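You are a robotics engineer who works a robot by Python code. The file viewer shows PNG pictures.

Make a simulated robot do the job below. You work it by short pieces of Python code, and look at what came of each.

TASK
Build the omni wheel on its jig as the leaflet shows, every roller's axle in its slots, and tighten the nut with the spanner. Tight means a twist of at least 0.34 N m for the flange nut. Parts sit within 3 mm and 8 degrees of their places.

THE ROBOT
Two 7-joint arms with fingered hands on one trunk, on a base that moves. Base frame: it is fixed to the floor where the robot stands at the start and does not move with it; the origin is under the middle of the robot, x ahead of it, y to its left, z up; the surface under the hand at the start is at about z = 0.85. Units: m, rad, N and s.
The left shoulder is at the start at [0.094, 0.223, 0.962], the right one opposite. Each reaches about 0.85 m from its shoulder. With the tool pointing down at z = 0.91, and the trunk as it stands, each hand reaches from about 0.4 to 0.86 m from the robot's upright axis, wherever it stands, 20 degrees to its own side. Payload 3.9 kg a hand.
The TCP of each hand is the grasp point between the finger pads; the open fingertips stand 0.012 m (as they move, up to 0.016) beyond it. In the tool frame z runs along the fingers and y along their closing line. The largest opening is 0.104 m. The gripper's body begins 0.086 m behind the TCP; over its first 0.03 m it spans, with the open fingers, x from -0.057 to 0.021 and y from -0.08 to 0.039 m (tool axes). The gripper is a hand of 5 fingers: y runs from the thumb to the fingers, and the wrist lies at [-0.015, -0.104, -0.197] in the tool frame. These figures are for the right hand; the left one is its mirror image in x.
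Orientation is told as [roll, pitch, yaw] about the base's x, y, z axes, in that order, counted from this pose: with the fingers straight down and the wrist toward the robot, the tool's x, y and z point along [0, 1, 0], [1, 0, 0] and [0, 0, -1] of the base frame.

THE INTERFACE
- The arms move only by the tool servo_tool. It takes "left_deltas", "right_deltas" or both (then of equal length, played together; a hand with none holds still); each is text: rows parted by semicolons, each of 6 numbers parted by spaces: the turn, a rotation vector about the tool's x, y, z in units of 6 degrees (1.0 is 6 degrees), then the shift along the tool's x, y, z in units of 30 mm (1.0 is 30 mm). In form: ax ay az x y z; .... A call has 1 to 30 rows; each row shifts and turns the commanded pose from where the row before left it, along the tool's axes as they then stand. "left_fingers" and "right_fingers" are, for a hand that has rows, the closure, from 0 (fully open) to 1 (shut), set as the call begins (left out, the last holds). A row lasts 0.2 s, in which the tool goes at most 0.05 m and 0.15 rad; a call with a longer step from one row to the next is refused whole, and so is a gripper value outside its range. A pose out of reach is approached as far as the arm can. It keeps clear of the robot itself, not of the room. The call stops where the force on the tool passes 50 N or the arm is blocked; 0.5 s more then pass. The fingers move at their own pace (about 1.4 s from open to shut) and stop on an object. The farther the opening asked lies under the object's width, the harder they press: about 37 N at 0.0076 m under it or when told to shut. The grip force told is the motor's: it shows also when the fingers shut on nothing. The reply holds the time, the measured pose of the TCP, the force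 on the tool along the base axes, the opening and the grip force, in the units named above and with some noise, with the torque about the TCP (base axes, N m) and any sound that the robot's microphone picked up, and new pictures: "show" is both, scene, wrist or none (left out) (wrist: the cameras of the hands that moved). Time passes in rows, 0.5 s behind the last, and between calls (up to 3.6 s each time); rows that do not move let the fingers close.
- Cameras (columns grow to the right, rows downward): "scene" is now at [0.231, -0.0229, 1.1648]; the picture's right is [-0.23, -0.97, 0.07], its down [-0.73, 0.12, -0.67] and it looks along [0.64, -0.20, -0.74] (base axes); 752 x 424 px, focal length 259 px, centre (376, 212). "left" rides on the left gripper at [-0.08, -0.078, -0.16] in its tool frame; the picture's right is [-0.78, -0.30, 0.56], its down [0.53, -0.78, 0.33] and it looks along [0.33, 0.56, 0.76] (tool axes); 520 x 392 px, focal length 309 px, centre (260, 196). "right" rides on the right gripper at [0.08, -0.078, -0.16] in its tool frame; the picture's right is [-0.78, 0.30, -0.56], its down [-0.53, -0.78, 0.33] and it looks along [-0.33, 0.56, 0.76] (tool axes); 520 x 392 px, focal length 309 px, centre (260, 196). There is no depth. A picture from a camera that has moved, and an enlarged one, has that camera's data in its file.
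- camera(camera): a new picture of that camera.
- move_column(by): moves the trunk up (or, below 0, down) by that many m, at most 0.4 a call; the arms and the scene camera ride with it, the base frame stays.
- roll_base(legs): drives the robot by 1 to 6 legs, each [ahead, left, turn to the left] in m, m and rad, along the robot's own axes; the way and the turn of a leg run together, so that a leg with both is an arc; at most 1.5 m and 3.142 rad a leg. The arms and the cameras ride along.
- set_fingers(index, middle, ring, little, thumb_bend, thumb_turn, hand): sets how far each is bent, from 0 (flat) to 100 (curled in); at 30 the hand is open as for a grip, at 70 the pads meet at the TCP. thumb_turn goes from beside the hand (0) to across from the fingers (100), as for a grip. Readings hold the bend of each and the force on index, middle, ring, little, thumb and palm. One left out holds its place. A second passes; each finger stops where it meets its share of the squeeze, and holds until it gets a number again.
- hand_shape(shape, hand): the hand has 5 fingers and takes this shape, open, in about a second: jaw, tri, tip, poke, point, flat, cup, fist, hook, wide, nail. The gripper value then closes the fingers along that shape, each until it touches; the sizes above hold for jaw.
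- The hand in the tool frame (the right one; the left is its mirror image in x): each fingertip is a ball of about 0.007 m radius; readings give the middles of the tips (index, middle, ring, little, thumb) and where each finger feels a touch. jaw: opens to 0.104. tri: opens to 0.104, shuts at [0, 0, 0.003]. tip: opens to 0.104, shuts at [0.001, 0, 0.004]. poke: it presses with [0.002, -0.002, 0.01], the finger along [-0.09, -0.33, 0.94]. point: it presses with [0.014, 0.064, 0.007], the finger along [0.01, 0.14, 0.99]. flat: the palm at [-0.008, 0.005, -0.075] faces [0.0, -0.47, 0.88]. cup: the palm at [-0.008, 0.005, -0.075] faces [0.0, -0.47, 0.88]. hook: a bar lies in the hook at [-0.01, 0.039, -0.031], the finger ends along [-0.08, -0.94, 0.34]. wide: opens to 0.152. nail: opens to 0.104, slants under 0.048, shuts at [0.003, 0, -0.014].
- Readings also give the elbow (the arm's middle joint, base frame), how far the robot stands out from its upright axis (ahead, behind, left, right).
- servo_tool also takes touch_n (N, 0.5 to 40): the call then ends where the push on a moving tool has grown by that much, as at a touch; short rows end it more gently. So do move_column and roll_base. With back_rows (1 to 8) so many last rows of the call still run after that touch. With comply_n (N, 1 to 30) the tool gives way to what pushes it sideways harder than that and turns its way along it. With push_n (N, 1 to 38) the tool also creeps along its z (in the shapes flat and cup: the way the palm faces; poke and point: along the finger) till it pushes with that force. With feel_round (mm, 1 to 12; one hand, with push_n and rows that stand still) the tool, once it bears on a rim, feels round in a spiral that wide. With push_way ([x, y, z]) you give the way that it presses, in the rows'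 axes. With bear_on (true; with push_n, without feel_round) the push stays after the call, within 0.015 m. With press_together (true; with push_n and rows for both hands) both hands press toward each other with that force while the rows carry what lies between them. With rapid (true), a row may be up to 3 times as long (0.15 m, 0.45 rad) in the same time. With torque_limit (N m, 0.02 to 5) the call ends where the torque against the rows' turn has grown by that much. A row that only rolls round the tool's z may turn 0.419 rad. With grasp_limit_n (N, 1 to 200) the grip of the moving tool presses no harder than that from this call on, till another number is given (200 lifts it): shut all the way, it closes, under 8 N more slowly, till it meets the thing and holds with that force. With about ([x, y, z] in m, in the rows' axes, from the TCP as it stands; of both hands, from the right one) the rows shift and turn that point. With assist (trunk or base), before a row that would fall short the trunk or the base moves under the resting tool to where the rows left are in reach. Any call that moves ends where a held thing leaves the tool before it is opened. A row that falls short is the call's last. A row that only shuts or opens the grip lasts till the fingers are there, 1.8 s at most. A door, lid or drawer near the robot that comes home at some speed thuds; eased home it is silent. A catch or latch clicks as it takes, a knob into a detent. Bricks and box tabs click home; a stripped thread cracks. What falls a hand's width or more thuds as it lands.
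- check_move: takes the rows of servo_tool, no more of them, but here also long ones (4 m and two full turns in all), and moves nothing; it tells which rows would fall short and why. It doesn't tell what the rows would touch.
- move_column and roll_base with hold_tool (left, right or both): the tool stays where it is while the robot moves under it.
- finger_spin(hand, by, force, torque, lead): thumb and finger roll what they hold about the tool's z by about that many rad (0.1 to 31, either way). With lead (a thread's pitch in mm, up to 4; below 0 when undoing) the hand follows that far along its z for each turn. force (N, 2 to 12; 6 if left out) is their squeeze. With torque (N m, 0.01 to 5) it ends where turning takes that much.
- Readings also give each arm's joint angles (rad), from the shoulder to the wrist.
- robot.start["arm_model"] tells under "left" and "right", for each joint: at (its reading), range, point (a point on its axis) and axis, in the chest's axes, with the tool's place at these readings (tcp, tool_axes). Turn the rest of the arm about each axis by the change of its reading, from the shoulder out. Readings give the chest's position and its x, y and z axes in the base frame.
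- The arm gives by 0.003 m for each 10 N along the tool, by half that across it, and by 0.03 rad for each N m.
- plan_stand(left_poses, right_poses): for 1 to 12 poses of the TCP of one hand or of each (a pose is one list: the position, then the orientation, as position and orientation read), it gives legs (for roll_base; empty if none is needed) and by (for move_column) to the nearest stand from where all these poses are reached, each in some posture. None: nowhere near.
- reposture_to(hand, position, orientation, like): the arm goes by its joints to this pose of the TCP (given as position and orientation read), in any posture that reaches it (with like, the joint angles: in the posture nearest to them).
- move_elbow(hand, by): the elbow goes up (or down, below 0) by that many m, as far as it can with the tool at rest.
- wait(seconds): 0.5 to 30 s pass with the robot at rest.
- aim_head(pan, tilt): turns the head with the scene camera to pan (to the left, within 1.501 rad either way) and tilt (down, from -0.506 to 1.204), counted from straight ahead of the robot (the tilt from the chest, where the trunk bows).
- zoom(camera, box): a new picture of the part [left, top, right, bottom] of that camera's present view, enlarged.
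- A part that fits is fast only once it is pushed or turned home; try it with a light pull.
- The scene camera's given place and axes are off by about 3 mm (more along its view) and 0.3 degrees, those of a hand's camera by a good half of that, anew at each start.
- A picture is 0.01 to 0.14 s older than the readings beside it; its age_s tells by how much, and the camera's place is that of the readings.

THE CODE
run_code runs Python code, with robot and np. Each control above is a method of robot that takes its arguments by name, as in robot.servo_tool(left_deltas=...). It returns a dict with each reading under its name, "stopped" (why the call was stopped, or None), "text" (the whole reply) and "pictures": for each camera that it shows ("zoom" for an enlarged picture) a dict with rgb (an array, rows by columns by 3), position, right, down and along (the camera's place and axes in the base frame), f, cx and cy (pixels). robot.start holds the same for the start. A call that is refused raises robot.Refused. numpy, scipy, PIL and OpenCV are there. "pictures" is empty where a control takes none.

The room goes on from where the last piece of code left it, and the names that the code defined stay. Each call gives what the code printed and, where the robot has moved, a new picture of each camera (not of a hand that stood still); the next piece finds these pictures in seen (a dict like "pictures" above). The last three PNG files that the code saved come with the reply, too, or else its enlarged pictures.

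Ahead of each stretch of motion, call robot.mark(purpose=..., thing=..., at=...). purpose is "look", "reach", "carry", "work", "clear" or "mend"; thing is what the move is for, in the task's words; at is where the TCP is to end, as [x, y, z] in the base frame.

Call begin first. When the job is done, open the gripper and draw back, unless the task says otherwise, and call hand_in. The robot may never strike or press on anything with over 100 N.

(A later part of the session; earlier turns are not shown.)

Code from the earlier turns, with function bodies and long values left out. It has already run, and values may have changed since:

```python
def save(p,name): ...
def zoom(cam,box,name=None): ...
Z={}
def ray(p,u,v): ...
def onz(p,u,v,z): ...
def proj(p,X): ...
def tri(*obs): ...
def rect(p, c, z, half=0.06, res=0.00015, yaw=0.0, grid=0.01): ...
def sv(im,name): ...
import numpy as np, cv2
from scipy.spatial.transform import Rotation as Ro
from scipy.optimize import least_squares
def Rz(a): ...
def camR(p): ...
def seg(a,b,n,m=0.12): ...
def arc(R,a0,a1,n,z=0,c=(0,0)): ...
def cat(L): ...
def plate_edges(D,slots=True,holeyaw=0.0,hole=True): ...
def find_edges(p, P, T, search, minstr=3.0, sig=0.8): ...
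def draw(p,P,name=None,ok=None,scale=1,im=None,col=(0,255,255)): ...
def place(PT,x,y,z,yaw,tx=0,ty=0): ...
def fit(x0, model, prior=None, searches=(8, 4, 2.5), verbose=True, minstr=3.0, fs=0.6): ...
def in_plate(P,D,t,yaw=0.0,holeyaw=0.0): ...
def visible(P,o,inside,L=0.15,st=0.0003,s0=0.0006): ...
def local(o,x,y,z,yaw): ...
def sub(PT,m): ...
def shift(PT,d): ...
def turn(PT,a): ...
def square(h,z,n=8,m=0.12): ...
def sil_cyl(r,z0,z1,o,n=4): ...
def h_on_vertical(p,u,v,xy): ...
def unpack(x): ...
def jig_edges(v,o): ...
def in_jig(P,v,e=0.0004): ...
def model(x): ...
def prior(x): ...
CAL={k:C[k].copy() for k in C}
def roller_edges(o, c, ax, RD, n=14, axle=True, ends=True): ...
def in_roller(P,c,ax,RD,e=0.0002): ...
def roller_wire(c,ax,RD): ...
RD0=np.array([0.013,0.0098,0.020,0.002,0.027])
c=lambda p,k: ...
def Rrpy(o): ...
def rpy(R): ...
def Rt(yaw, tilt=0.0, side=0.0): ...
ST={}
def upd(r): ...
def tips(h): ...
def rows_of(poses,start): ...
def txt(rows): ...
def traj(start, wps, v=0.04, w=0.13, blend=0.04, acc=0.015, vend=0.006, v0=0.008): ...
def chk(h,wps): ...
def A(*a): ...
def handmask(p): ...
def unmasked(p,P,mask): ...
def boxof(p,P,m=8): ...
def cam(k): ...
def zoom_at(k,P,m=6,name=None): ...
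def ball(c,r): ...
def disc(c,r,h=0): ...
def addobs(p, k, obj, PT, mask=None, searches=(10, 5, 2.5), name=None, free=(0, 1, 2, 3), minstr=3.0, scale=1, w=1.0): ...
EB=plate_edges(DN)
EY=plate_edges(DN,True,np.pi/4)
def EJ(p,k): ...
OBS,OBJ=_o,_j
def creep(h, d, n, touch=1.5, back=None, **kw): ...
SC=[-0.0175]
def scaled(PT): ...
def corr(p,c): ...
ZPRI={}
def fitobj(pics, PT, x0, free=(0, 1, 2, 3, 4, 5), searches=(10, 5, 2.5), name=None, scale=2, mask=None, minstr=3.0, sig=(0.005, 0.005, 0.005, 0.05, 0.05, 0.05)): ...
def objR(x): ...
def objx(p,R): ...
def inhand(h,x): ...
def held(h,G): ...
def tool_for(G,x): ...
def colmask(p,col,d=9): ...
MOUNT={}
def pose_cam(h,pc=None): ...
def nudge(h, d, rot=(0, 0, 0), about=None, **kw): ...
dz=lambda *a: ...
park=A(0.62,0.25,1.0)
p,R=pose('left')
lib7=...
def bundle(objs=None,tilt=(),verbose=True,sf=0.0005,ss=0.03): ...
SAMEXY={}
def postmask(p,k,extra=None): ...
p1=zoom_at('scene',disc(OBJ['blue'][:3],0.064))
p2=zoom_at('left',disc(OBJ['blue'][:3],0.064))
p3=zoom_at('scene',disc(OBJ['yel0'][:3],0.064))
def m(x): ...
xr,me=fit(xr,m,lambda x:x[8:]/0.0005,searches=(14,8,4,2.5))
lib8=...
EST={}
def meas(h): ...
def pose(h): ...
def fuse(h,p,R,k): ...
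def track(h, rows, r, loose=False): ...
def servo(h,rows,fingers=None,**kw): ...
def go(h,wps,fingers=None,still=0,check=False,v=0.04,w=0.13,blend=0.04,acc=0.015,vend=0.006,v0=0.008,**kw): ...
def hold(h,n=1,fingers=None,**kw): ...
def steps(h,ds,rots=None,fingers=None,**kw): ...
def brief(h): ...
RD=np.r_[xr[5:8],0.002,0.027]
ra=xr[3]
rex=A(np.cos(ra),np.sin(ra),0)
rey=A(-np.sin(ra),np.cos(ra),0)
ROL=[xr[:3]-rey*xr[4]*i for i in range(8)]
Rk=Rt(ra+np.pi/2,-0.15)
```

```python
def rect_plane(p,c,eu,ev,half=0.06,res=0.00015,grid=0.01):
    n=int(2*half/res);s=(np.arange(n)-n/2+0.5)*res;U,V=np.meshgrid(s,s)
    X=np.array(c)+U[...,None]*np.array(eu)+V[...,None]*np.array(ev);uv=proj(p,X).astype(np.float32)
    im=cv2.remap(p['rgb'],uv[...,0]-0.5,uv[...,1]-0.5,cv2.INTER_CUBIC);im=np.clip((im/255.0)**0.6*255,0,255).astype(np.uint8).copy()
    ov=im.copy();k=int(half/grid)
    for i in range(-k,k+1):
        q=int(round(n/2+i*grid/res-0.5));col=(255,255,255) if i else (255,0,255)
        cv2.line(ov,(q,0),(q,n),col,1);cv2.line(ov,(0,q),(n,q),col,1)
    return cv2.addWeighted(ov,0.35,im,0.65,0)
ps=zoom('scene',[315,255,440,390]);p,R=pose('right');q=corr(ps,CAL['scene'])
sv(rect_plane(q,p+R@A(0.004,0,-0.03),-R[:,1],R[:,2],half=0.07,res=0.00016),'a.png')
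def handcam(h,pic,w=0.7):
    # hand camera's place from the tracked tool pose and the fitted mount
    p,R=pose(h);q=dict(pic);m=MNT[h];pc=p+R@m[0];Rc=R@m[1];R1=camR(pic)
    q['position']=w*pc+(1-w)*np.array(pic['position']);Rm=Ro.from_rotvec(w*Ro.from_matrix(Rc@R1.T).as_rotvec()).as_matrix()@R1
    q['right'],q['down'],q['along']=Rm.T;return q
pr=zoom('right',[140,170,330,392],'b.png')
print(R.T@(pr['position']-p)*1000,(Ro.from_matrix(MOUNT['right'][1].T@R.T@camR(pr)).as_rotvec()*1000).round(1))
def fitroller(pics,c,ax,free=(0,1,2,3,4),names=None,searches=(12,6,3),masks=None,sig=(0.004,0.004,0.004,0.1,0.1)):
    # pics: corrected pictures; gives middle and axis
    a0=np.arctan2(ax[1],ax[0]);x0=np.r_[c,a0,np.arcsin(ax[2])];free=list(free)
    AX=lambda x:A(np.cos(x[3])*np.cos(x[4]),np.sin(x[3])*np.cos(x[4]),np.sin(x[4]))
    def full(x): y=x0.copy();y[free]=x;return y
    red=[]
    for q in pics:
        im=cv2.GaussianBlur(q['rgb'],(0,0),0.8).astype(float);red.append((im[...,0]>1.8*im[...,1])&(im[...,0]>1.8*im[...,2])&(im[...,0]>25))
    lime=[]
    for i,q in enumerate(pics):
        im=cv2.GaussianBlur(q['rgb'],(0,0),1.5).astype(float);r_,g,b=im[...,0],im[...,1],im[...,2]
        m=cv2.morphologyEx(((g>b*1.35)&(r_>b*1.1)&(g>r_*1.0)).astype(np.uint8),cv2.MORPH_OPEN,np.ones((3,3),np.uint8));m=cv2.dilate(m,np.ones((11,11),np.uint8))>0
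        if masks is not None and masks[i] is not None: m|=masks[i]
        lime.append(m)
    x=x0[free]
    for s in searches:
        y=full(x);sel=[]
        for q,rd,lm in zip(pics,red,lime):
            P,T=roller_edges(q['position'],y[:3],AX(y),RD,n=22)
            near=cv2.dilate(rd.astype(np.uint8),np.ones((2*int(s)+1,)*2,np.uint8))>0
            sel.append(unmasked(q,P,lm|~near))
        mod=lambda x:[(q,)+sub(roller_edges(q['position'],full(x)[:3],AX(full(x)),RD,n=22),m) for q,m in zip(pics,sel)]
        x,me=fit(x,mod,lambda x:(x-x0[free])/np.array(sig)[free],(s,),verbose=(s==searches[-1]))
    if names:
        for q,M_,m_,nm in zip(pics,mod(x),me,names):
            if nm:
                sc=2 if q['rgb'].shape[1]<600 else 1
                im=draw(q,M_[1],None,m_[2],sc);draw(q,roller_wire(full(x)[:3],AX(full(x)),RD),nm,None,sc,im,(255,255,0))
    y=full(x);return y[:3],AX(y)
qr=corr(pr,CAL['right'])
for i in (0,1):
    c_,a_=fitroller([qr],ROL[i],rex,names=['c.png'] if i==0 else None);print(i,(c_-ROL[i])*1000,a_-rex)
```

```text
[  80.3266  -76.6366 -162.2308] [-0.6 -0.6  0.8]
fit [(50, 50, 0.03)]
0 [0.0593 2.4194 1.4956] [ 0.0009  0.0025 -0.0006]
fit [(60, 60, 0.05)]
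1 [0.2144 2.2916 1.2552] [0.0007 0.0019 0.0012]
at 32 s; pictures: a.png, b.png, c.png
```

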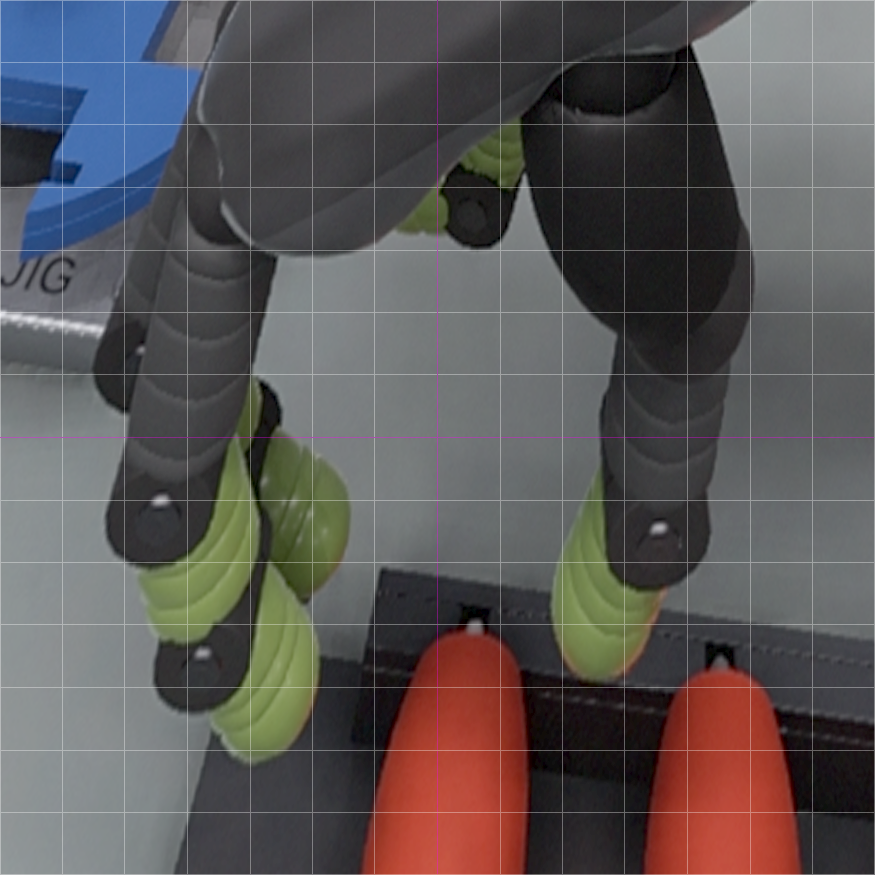

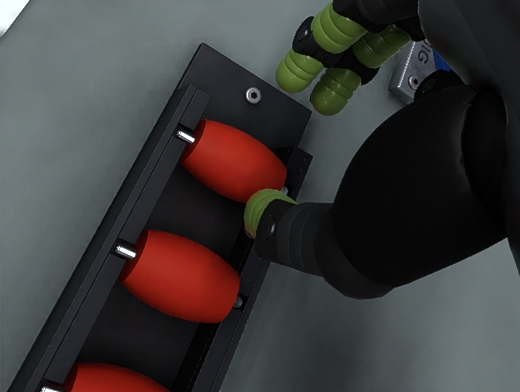

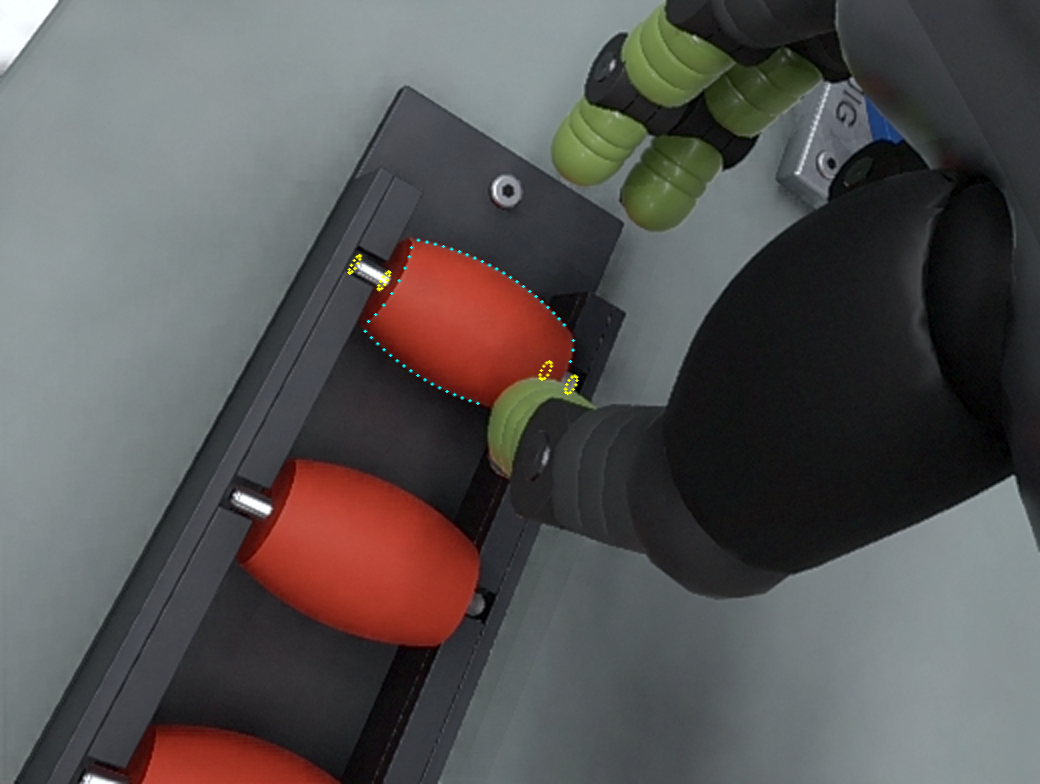

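```python
def circles(q,T,rs,name,sc=2,im=None):
    im=draw(q,np.array(T),scale=sc,im=im)
    for t_,r_ in zip(T,rs):
        P=[];d=t_-q['position'];d/=np.linalg.norm(d);e1=np.cross(d,[0,0,1]);e1/=np.linalg.norm(e1);e2=np.cross(d,e1)
        a=np.linspace(0,2*np.pi,30);draw(q,t_+r_*(np.cos(a)[:,None]*e1+np.sin(a)[:,None]*e2),None,None,sc,im,(255,0,0))
    sv(im,name)
p,R=pose('right');print(p,meas('right')[0])
TT=p+A([0.009,0.0252,0.0038],[-0.009,0.0252,0.0038],[0,-0.0258,0.003])@R.T
circles(qr,TT,[0.007]*3,'a.png')
ps2=zoom('scene',[325,315,435,392]);q2=corr(ps2,CAL['scene']);circles(q2,TT,[0.007]*3,'b.png',1)
c_,a_=fitroller([q2],ROL[0],rex,free=(0,1));print((c_-ROL[0])*1000)
```

```text
[ 0.4254 -0.088   0.9158] [ 0.4255 -0.0875  0.9169]
fit [(60, 60, 0.1)]
[-0.1206  0.0918  0.    ]
at 32 s; pictures: a.png, b.png
```

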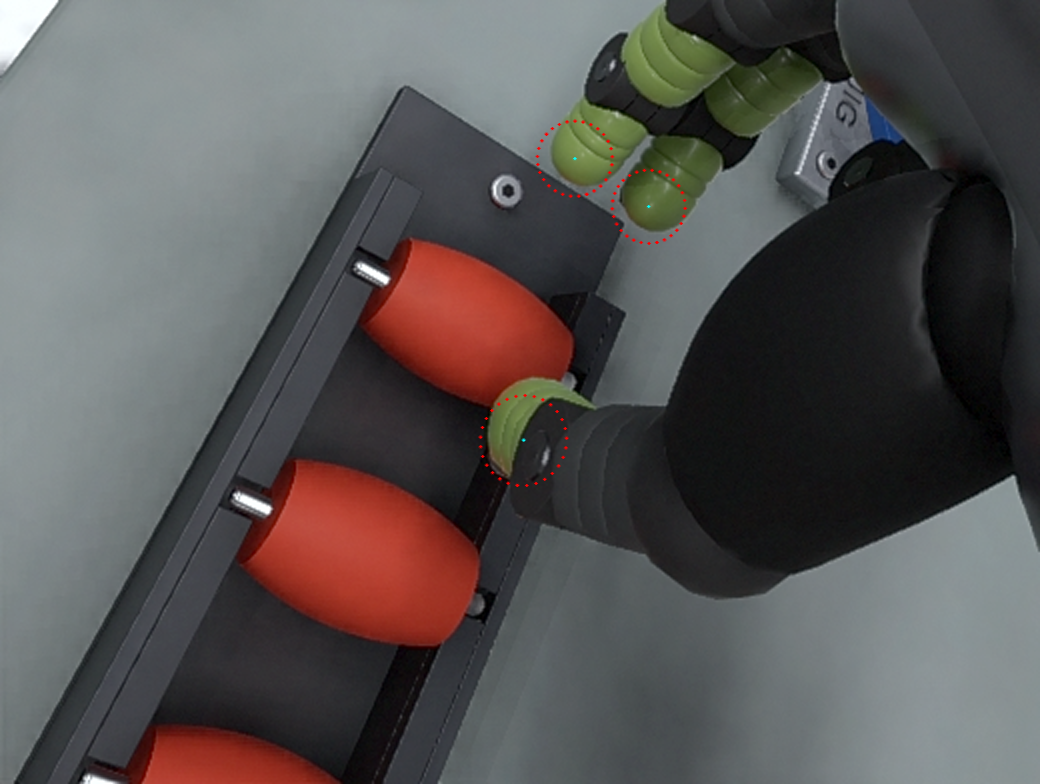

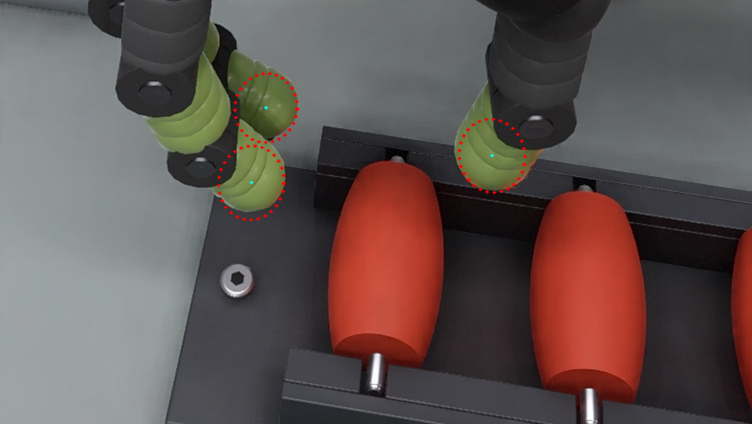

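```python
MNT={'right':(A(0.080,-0.0767,-0.160),MOUNT['right'][1]),'left':(A(-0.0802,-0.0766,-0.1596),MOUNT['left'][1]@Ro.from_rotvec([0.001,-0.0016,0]).as_matrix())}
Z['rrol0']=handcam('right',pr)
ZG=0.0068
r=go('right',[(ROL[0]-Rk[:,2]*ZG,Rk)],fingers=0.695,v=0.014,vend=0.003,acc=0.006)
pr=zoom('right',[170,160,330,330],'a.png');ps2=zoom('scene',[325,315,435,400],'b.png')
```

```text
right t 33.5 pos [ 0.4238 -0.0934  0.8786] ori [-0.002  0.152  1.213] F [-1.  -0.6  0.6] T [0.   0.   0.02] w 0.0328 gf 0.1 ff [0.1 0.1 0.1 0.  0.1 0. ] stop None
    rows 5 read off mm [0.4 0.2 1.1] deg [-0.15 -0.07 -0.15]
at 33 s; pictures: scene, right, a.png, b.png
```

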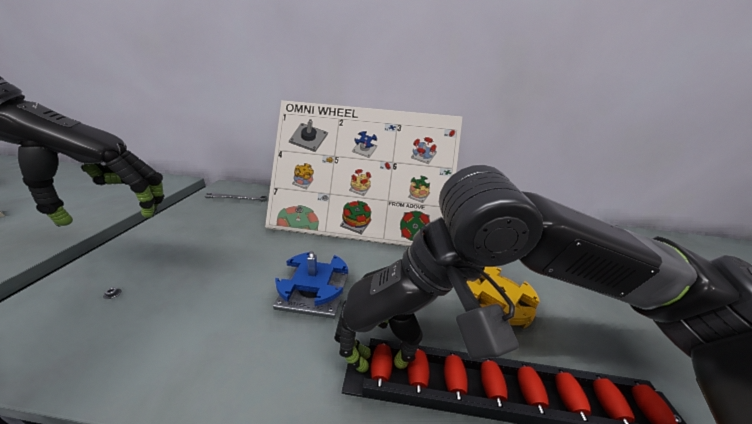

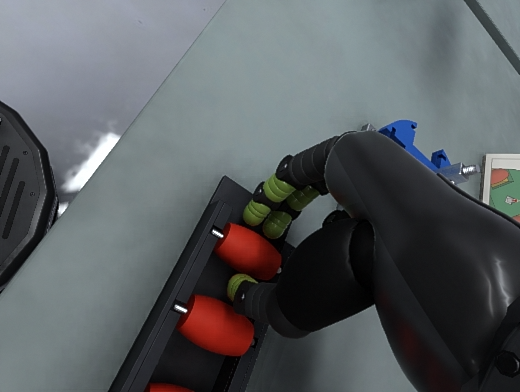

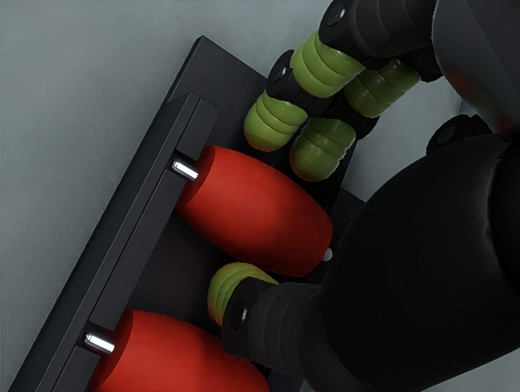

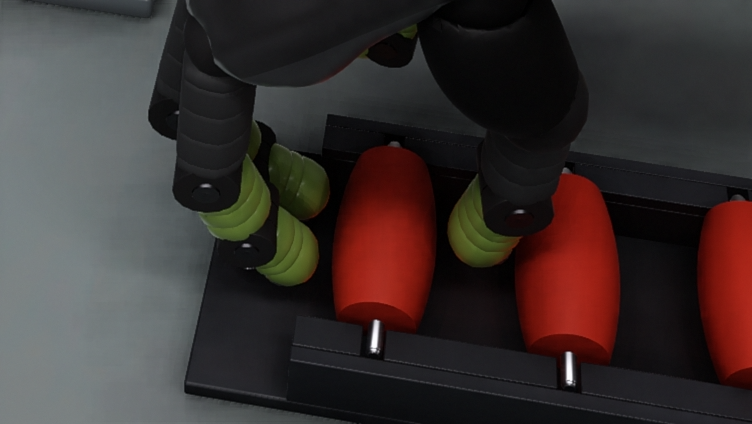

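```python
r=steps('right',[(0,0,-0.001),(0,0,0),(0,0,0)],fingers=1.0,grasp_limit_n=6)
print(np.array(ST['right_fingertips']))
pr=zoom('right',[190,185,310,310]);qr=corr(handcam('right',pr),CAL['right'])
c_,a_=fitroller([qr],ROL[0],rex,names=['a.png']);p,R=pose('right');print('hand cam: world diff',(c_-ROL[0])*1000,'in tool',R.T@(c_-p)*1000,R.T@a_)
ps2=zoom('scene',[335,325,425,395]);q2=corr(ps2,CAL['scene'])
c2,a2=fitroller([q2],ROL[0],rex,names=['b.png']);print('scene: world diff',(c2-ROL[0])*1000,'in tool',R.T@(c2-p)*1000,R.T@a2)
```

```text
right t 34.5 pos [ 0.4227 -0.0914  0.8786] ori [-0.002  0.152  1.213] F [ 0.5  1.7 -0.7] T [ 0.03 -0.03  0.  ] w 0.0219 gf 6.0 ff [1.6 1.7 0.  0.  2.1 0. ] stop None
    ['right_touch: [[0.0076, 0.0106, 0.0048], [-0.0073, 0.011, 0.0048], -, -, [-0.0002, -0.0129, 0.0033]]']
[[ 0.009   0.0167  0.0041]
 [-0.0088  0.0149  0.004 ]
 [-0.025  -0.0065 -0.0562]
 [-0.0377 -0.0081 -0.0622]
 [ 0.0003 -0.0195  0.0033]]
fit [(35, 35, 0.13)]
hand cam: world diff [-0.5243  1.5199 -0.0551] in tool [0.8117 0.7661 6.3814] [-1.      0.0045  0.0021]
fit [(43, 43, 0.09)]
scene: world diff [-0.5248 -0.1024  0.4226] in tool [ 0.2466 -0.8091  6.138 ] [-1.      0.0004  0.0038]
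at 34 s; pictures: scene, right, a.png, b.png
```

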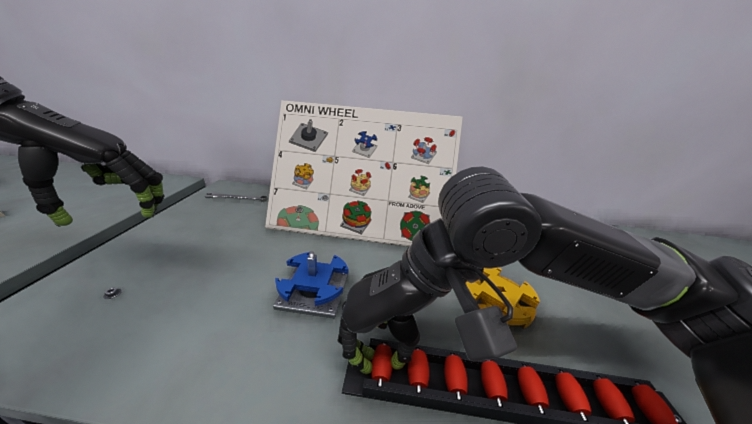

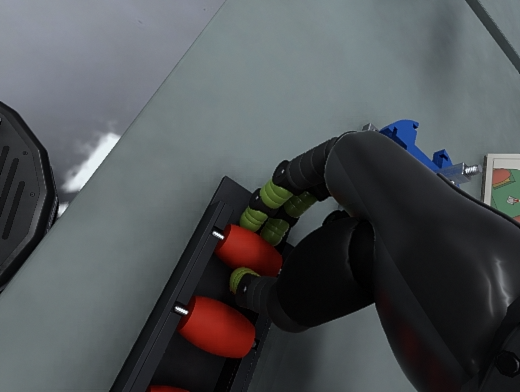

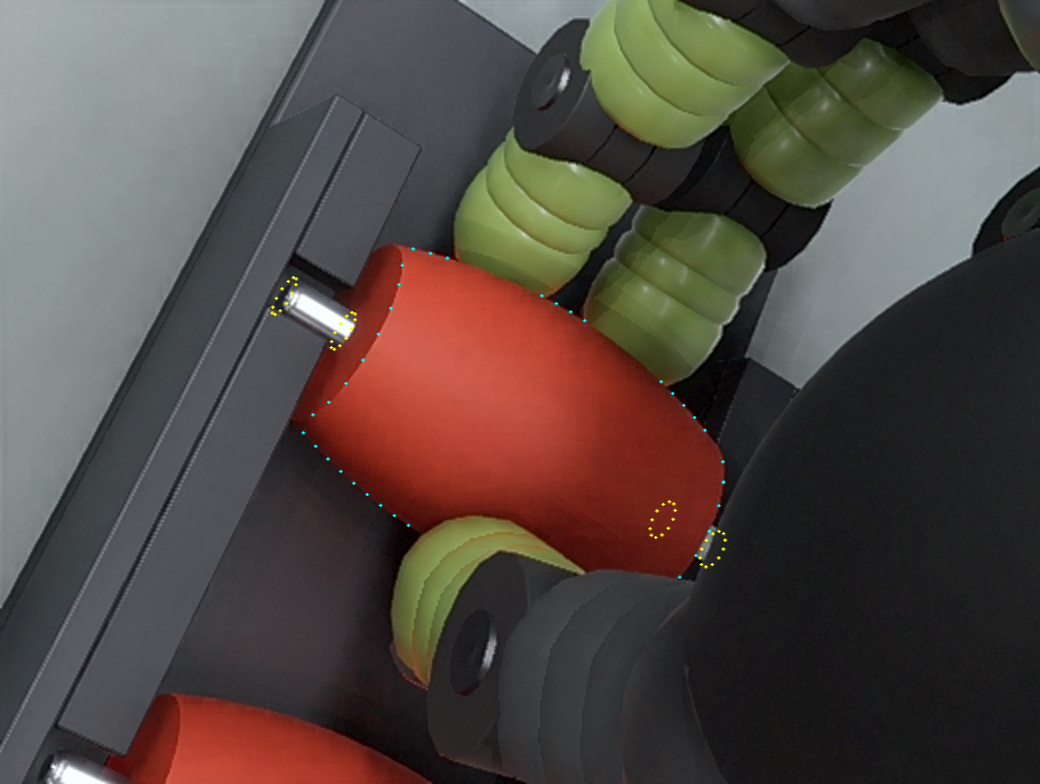

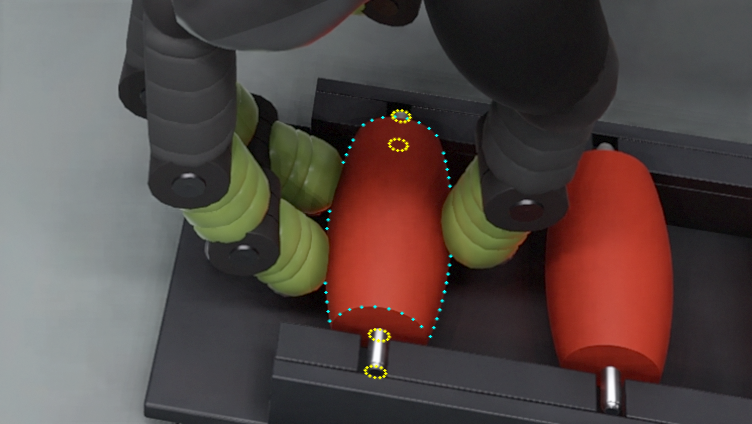

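```python
RD[3]=0.0015
SR=0.0475*(1+SC[0]);print('slot radius',SR)
def seat(layer,k):
    x=OBJ[layer];ph=x[3]+k*np.pi/2;rad=A(np.cos(ph),np.sin(ph),0)
    return x[:3]+rad*SR+[0,0,-0.003],rad,ph
def wrap(a): return (a+np.pi)%(2*np.pi)-np.pi
def pocket_R(ph,inner,t=0.35): return Rt(wrap(ph+np.pi),t) if inner=='fingers' else Rt(wrap(ph),-t)
GR=A(0.0003,-0.0008,0.0062)
for k,inner in ((3,'fingers'),(1,'thumb'),(0,'thumb'),(2,'fingers')):
    s,rad,ph=seat('blue',k);Rp=pocket_R(ph,inner);print(k,inner,s,np.degrees(rpy(Rp)).round(0),end=' ')
    p,R=pose('right');r=robot.check_move(right_deltas=txt(rows_of([(p+[0,0,0.08],R),(s-Rp@GR+[0,0,0.07],Rp),(s-Rp@GR,Rp)],(p,R))));print(r['text'].split('right fingertips')[0])
s,rad,ph=seat('blue',3);Rp=pocket_R(ph,'fingers')
robot.mark(purpose='carry',thing='roller 1',at=(s-Rp@GR).tolist())
p,R=pose('right');hov=s-Rp@GR+[0,0,0.016]
r=go('right',[(p+[0,0,0.06],R),(hov+[0,0,0.04]+rad*0.012,Rp),(hov,Rp)],v=0.035,v0=0.005,acc=0.01,vend=0.004,blend=0.03)
```

```text
slot radius 0.047060441467743505
3 fingers [ 0.5639 -0.0589  0.8881] [  0. -20.  70.] every row is in reach

1 thumb [0.5966 0.0293 0.8881] [-0. 20. 70.] every row is in reach

0 thumb [ 0.6244 -0.0312  0.8881] [  0.  20. -20.] every row is in reach

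2 fingers [0.5361 0.0016 0.8881] [ -0. -20. -20.] every row is in reach

right t 37.1 pos [ 0.5638 -0.0598  0.9116] ori [ 0.005 -0.35   1.218] F [ 0.3  0.1 -0.6] T [ 0.02 -0.01  0.01] w 0.0187 gf 5.8 ff [2.6 2.4 0.  0.  5.  0.1] stop None
    ['right_touch: [[0.0088, 0.011, 0.0053], [-0.0066, 0.0095, 0.0048], -, -, [0.0008, -0.0126, 0.0036]]']
    rows 11 read off mm [0.1 0.5 1.4] deg [0.09 0.25 0.27]
at 37 s; pictures: scene, right
```

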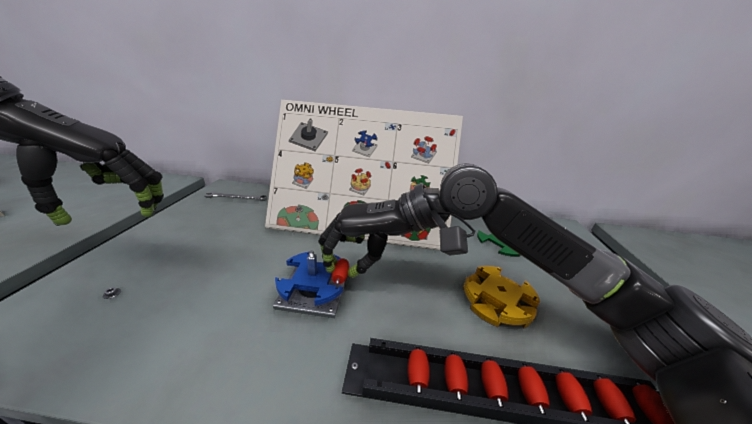

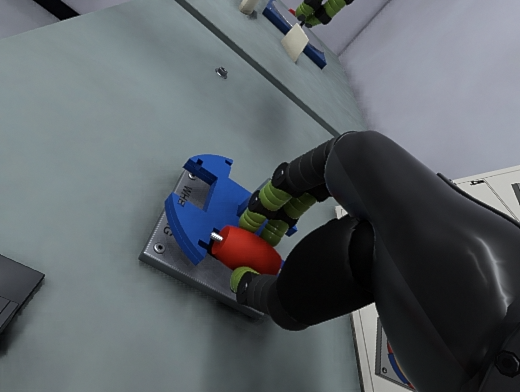

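```python
lib9=r'''
def lock(p,k,PT,xo,mask,name=None,searches=(12,6,3),loose=1.0):
    # refine this picture's camera so that the known plate falls on its edges
    if k!='scene': p=handcam(k,p)
    q=corr(p,CAL[k]);PT=place(PT,*xo);PT=sub(PT,unmasked(q,PT[0],mask))
    sg=np.array([0.0015]*3+[0.002]*3)*loose
    x,me=fit(np.zeros(6),lambda x:[(corr(q,x),)+PT],lambda x:x/sg,searches,verbose=False)
    q2=corr(q,x);r=((proj(q2,PT[0])-me[0][0])*me[0][1]).sum(1)[me[0][2]]
    Rc=camR(q2);app=camR(q)@(Rc.T@(xo[:3]-q2['position']))+q['position']-xo[:3]
    print('  lock',k,'n',len(r),'med %.2f'%np.median(abs(r)),'plate seen off by mm',(app*1000).round(2))
    if name: draw(q2,PT[0],name,me[0][2],2 if k!='scene' else 1)
    q2['app']=app
    return q2
def platemask(p,k,col):
    near=colmask(p,col,15)
    return handmask(p)|colmask(p,'red',11)|postmask(handcam(k,p) if k!='scene' else p,k)|~near
def survey(layer,k,c0,ax0,cams=('scene','left','right'),names=None,single=False):
    s,rad,ph=seat(layer,k);tan=A(-rad[1],rad[0],0);col={'blue':'blue','yel':'yel'}[layer];PT=scaled({'blue':EB,'yel':EY}[layer]);qs=[]
    for kk in cams:
        P=np.vstack([disc(OBJ[layer][:3],0.06),ball(c0,0.03)]);p=zoom_at(kk,P,3)
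        qs.append(lock(p,kk,PT,OBJ[layer],platemask(p,kk,col)))
    ms=[postmask(q,'raw') for q in qs]
    def rep(t,c,a):
        if a@tan<0: a=-a
        d=(c-s)*1000;print('  %-6s radial %.2f  along %.2f  up %.2f  yaw %.2f  slope %.2f'%(t,d@rad,d@tan,d[2],np.degrees(np.arctan2(-a@rad,a@tan)),np.degrees(np.arcsin(a[2]))))
    if single:
        for kk,q,m in zip(cams,qs,ms): rep(kk,*fitroller([q],c0,ax0,masks=[m]))
    c,a=fitroller(qs,c0,ax0,names=names,masks=ms);rep('all',c,a)
    if a@tan<0: a=-a
    return c,a,qs
'''
open('lib9.py','w').write(lib9);exec(lib9);CAL['raw']=np.zeros(7)
p,R=pose('right')
c_,a_,qs=survey('blue',3,p+R@GR,R[:,0],names=['a.png','b.png','c.png'],single=True);print(R.T@(c_-p)*1000,R.T@a_)
```

```text
lock scene n 125 med 0.12 plate seen off by mm [ 0.04  0.09 -0.04]
  lock left n 155 med 0.11 plate seen off by mm [-2.66 -1.84 -0.12]
  lock right n 83 med 0.12 plate seen off by mm [-1.    1.52  1.03]
fit [(35, 36, 0.09)]
  scene  radial -0.39  along 2.93  up 13.53  yaw 1.40  slope 0.92
fit [(11, 11, 0.1)]
  left   radial -0.69  along 0.57  up 15.92  yaw 1.12  slope 0.95
fit [(32, 32, 0.23)]
  right  radial -0.83  along 1.27  up 14.46  yaw 1.39  slope 0.84
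fit [(35, 36, 0.28), (12, 12, 0.14), (32, 32, 0.44)]
  all    radial 0.03  along 0.89  up 15.26  yaw 1.36  slope 0.57
[-0.6035 -1.2791  7.1063] [-0.9997  0.0253 -0.0024]
at 37 s; pictures: a.png, b.png, c.png
```

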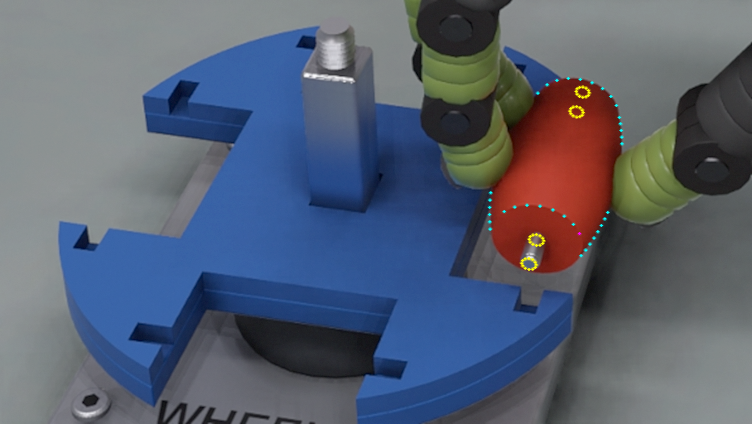

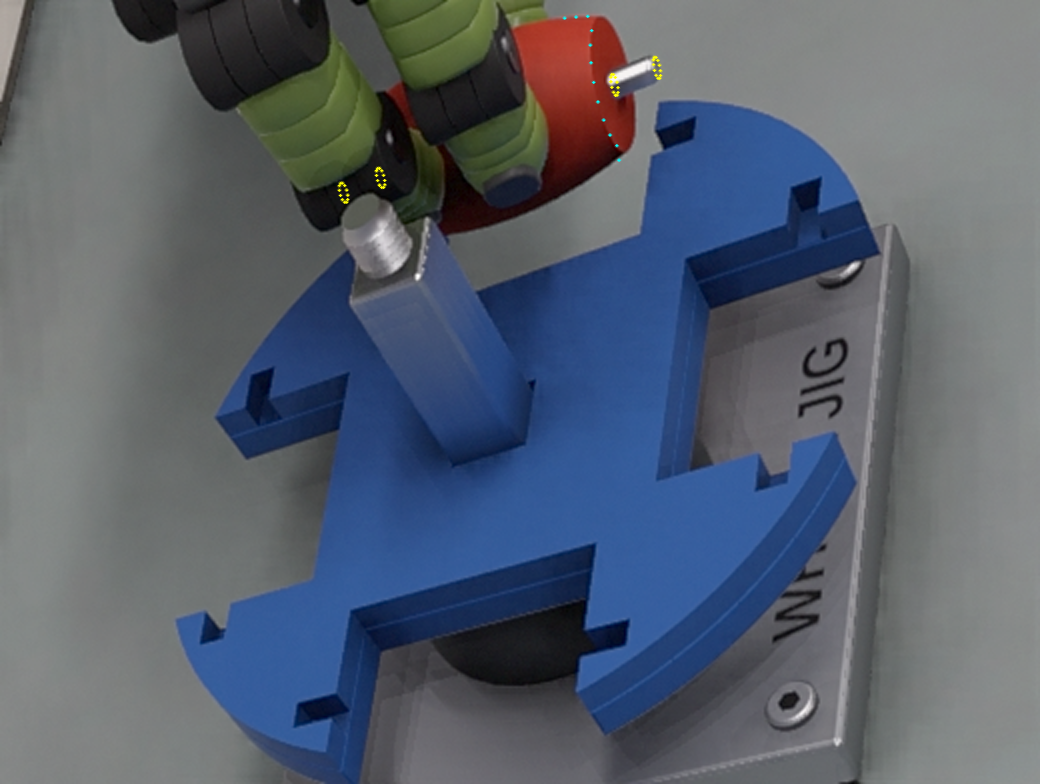

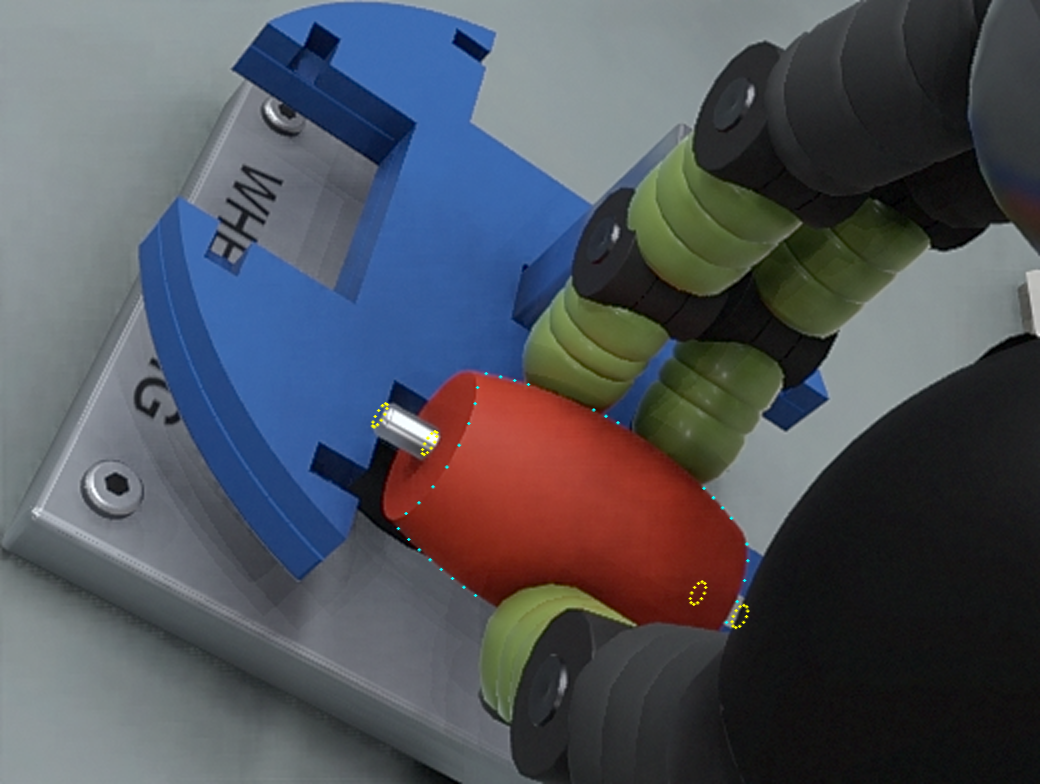

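```python
RD[:3]=[0.0130,0.0095,0.0200]
c_,a_,qs=survey('blue',3,c_,a_,single=True)
def seat_roller(layer,k,c,a,touch=1.5,extra=0.0015):
    s,rad,ph=seat(layer,k);tan=A(-rad[1],rad[0],0);p,R=pose('right')
    rv=np.cross(a,tan);M=Ro.from_rotvec(rv).as_matrix();d=s-c;lat=A(d[0],d[1],0)+(M@(p-c)-(p-c));H=-d[2]+extra
    # first row: the correction; then down, slower at the end
    zs=[0.001];tail=[0.002,0.0015,0.001,0.001,0.001,0.001];rest=H-sum(zs)-sum(tail);n=max(1,int(np.ceil(rest/0.004)));zs+=[rest/n]*n+tail
    ds=[A(0,0,-z) for z in zs];ds[0]=ds[0]+lat
    z0=p[2];r=steps('right',ds,rots=[rv],touch_n=touch);print('  planned drop',H*1000,'read',(z0-meas('right')[0][2])*1000);return r
r=seat_roller('blue',3,c_,a_)
p,R=pose('right');c_,a_,qs=survey('blue',3,seat('blue',3)[0],a_,names=['a.png','b.png','c.png'])
```

```text
lock scene n 125 med 0.13 plate seen off by mm [ 0.05  0.09 -0.05]
  lock left n 159 med 0.11 plate seen off by mm [-2.66 -1.81 -0.09]
  lock right n 84 med 0.13 plate seen off by mm [-0.99  1.56  1.  ]
fit [(35, 36, 0.07)]
  scene  radial -0.01  along 1.41  up 14.96  yaw 1.35  slope 1.09
fit [(15, 15, 0.07)]
  left   radial 0.49  along 1.28  up 15.35  yaw 2.19  slope 2.16
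fit [(31, 32, 0.24)]
  right  radial -0.02  along 0.80  up 15.28  yaw 1.36  slope 0.92
fit [(35, 36, 0.19), (15, 15, 0.34), (31, 32, 0.32)]
  all    radial 0.13  along 0.78  up 15.46  yaw 1.30  slope 0.94
right t 39.5 pos [ 0.5637 -0.0599  0.8966] ori [ 0.016 -0.356  1.189] F [-0.4  0.1  0.2] T [0.04 0.   0.03] w 0.0186 gf 6.3 ff [3.7 2.1 0.  0.  5.1 0. ] stop stopped in row 10 (right hand): the force on the tool changed by as much as was asked; the commanded pose now lies on the row's line, as far along as the tool got
    ['right_touch: [[0.0099, 0.012, 0.0066], [-0.0071, 0.0099, 0.0059], -, -, [0.0014, -0.0138, 0.0044]]']
  planned drop 16.958182097587315 read 13.880016423955421
  lock scene n 124 med 0.31 plate seen off by mm [ 0.24  0.16 -0.09]
  lock left n 146 med 0.30 plate seen off by mm [-2.46 -1.56  0.07]
  lock right n 90 med 0.35 plate seen off by mm [-0.07  1.26  1.1 ]
fit [(36, 36, 0.22), (9, 9, 0.13), (30, 31, 0.38)]
  all    radial -0.21  along -0.94  up 1.18  yaw -0.44  slope -0.32
at 40 s; pictures: scene, right, a.png, b.png, c.png
```

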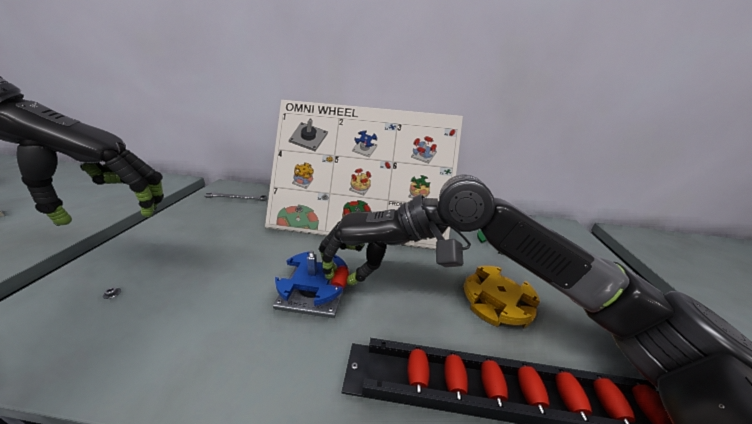

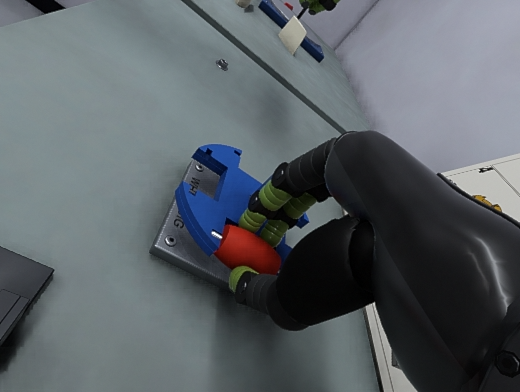

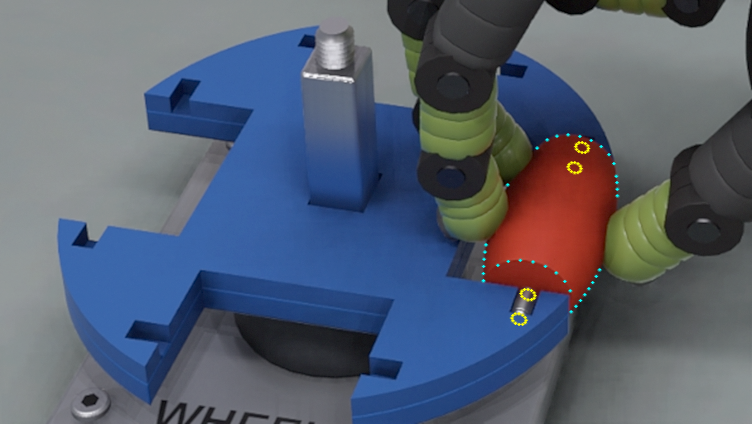

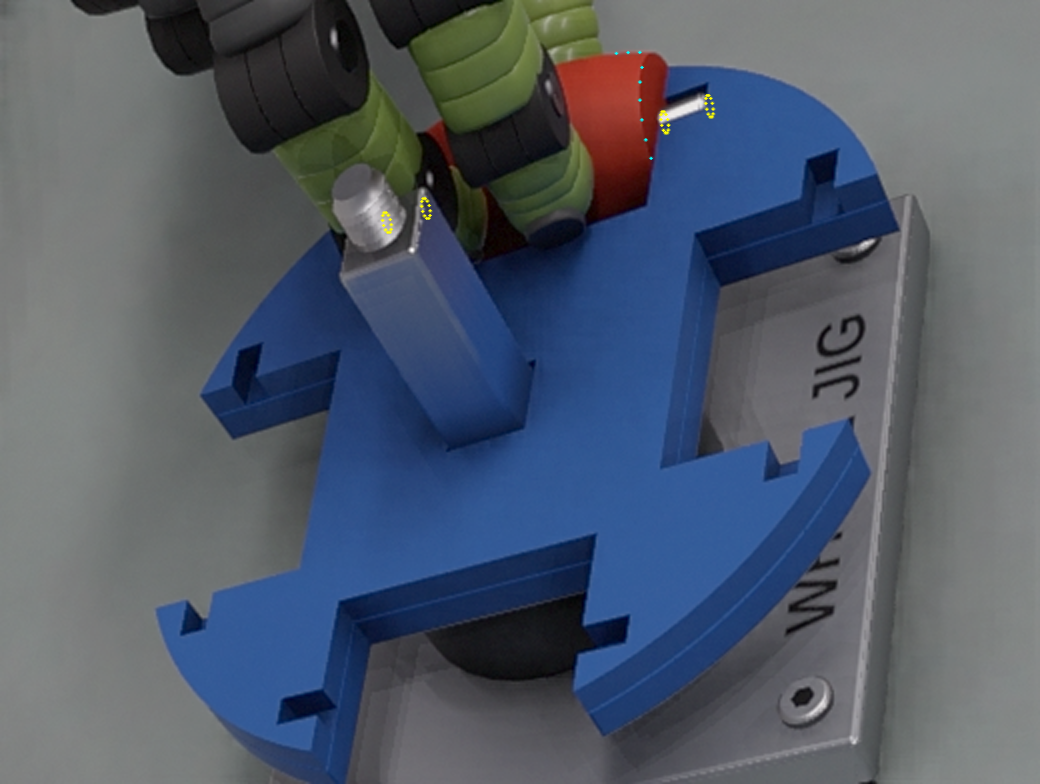

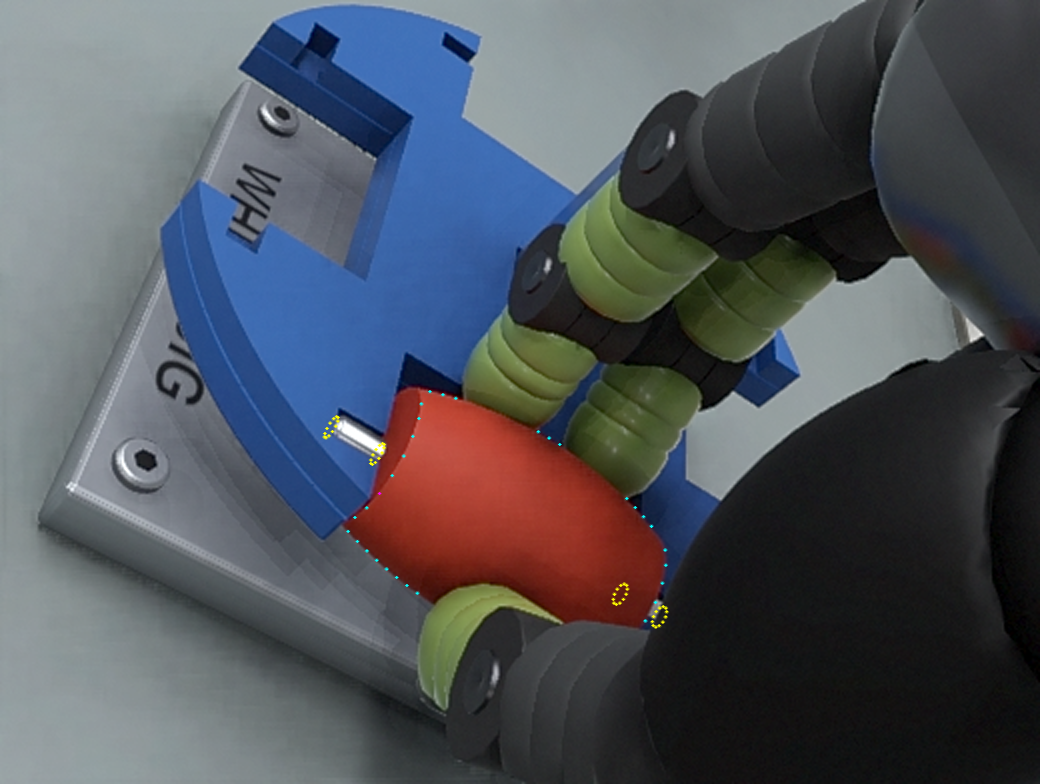

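```python
def release(thing,back=0.045,fingers=0.70,up=0.015):
    p,R=pose('right');e=p-R[:,2]*back+[0,0,up]
    robot.mark(purpose='clear',thing=thing,at=e.tolist())
    rows=[np.zeros(6)]*2+rows_of(traj((p,R),[(p-R[:,2]*0.025,R),(e,R)],v=0.03,v0=0.004,acc=0.008,vend=0.012),(p,R))
    return servo('right',rows,fingers)
def replate(layer,cams=('scene','left'),name=None):
    # the plate's turn and shift on the post, against the jig as the cameras were locked
    col=layer;PT=scaled({'blue':EB,'yel':EY}[layer]);p=zoom_at('scene',disc(OBJ[layer][:3],0.062),3)
    x=fitobj([(p,'scene')],PT,OBJ[layer],free=(0,1,3),mask=platemask(p,'scene',col),searches=(6,3),name=name)
    print('  plate moved mm',((x-OBJ[layer])[:2]*1000).round(2),'deg %.2f'%np.degrees(x[3]-OBJ[layer][3]));OBJ[layer][3]=x[3];return x
r=release('roller 1')
replate('blue')
c_,a_,qs=survey('blue',3,seat('blue',3)[0],a_,cams=('scene','left'),names=['a.png','b.png'])
```

```text
right t 42.2 pos [ 0.5569 -0.0737  0.9543] ori [ 0.016 -0.356  1.191] F [-0.9  0.1 -0.4] T [ 0.   -0.02 -0.01] w 0.0305 gf 0.0 ff [0.  0.  0.  0.  0.1 0.1] stop None
fit [(149, 149, 0.17)]
  plate moved mm [0.27 0.64] deg -0.15
  lock scene n 149 med 0.13 plate seen off by mm [ 0.32  0.64 -0.07]
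  lock left n 151 med 0.12 plate seen off by mm [-2.32 -1.2  -0.06]
fit [(59, 59, 0.19), (27, 27, 0.26)]
  all    radial -0.26  along -0.42  up -0.03  yaw -0.18  slope 0.33
at 42 s; pictures: scene, right, a.png, b.png
```

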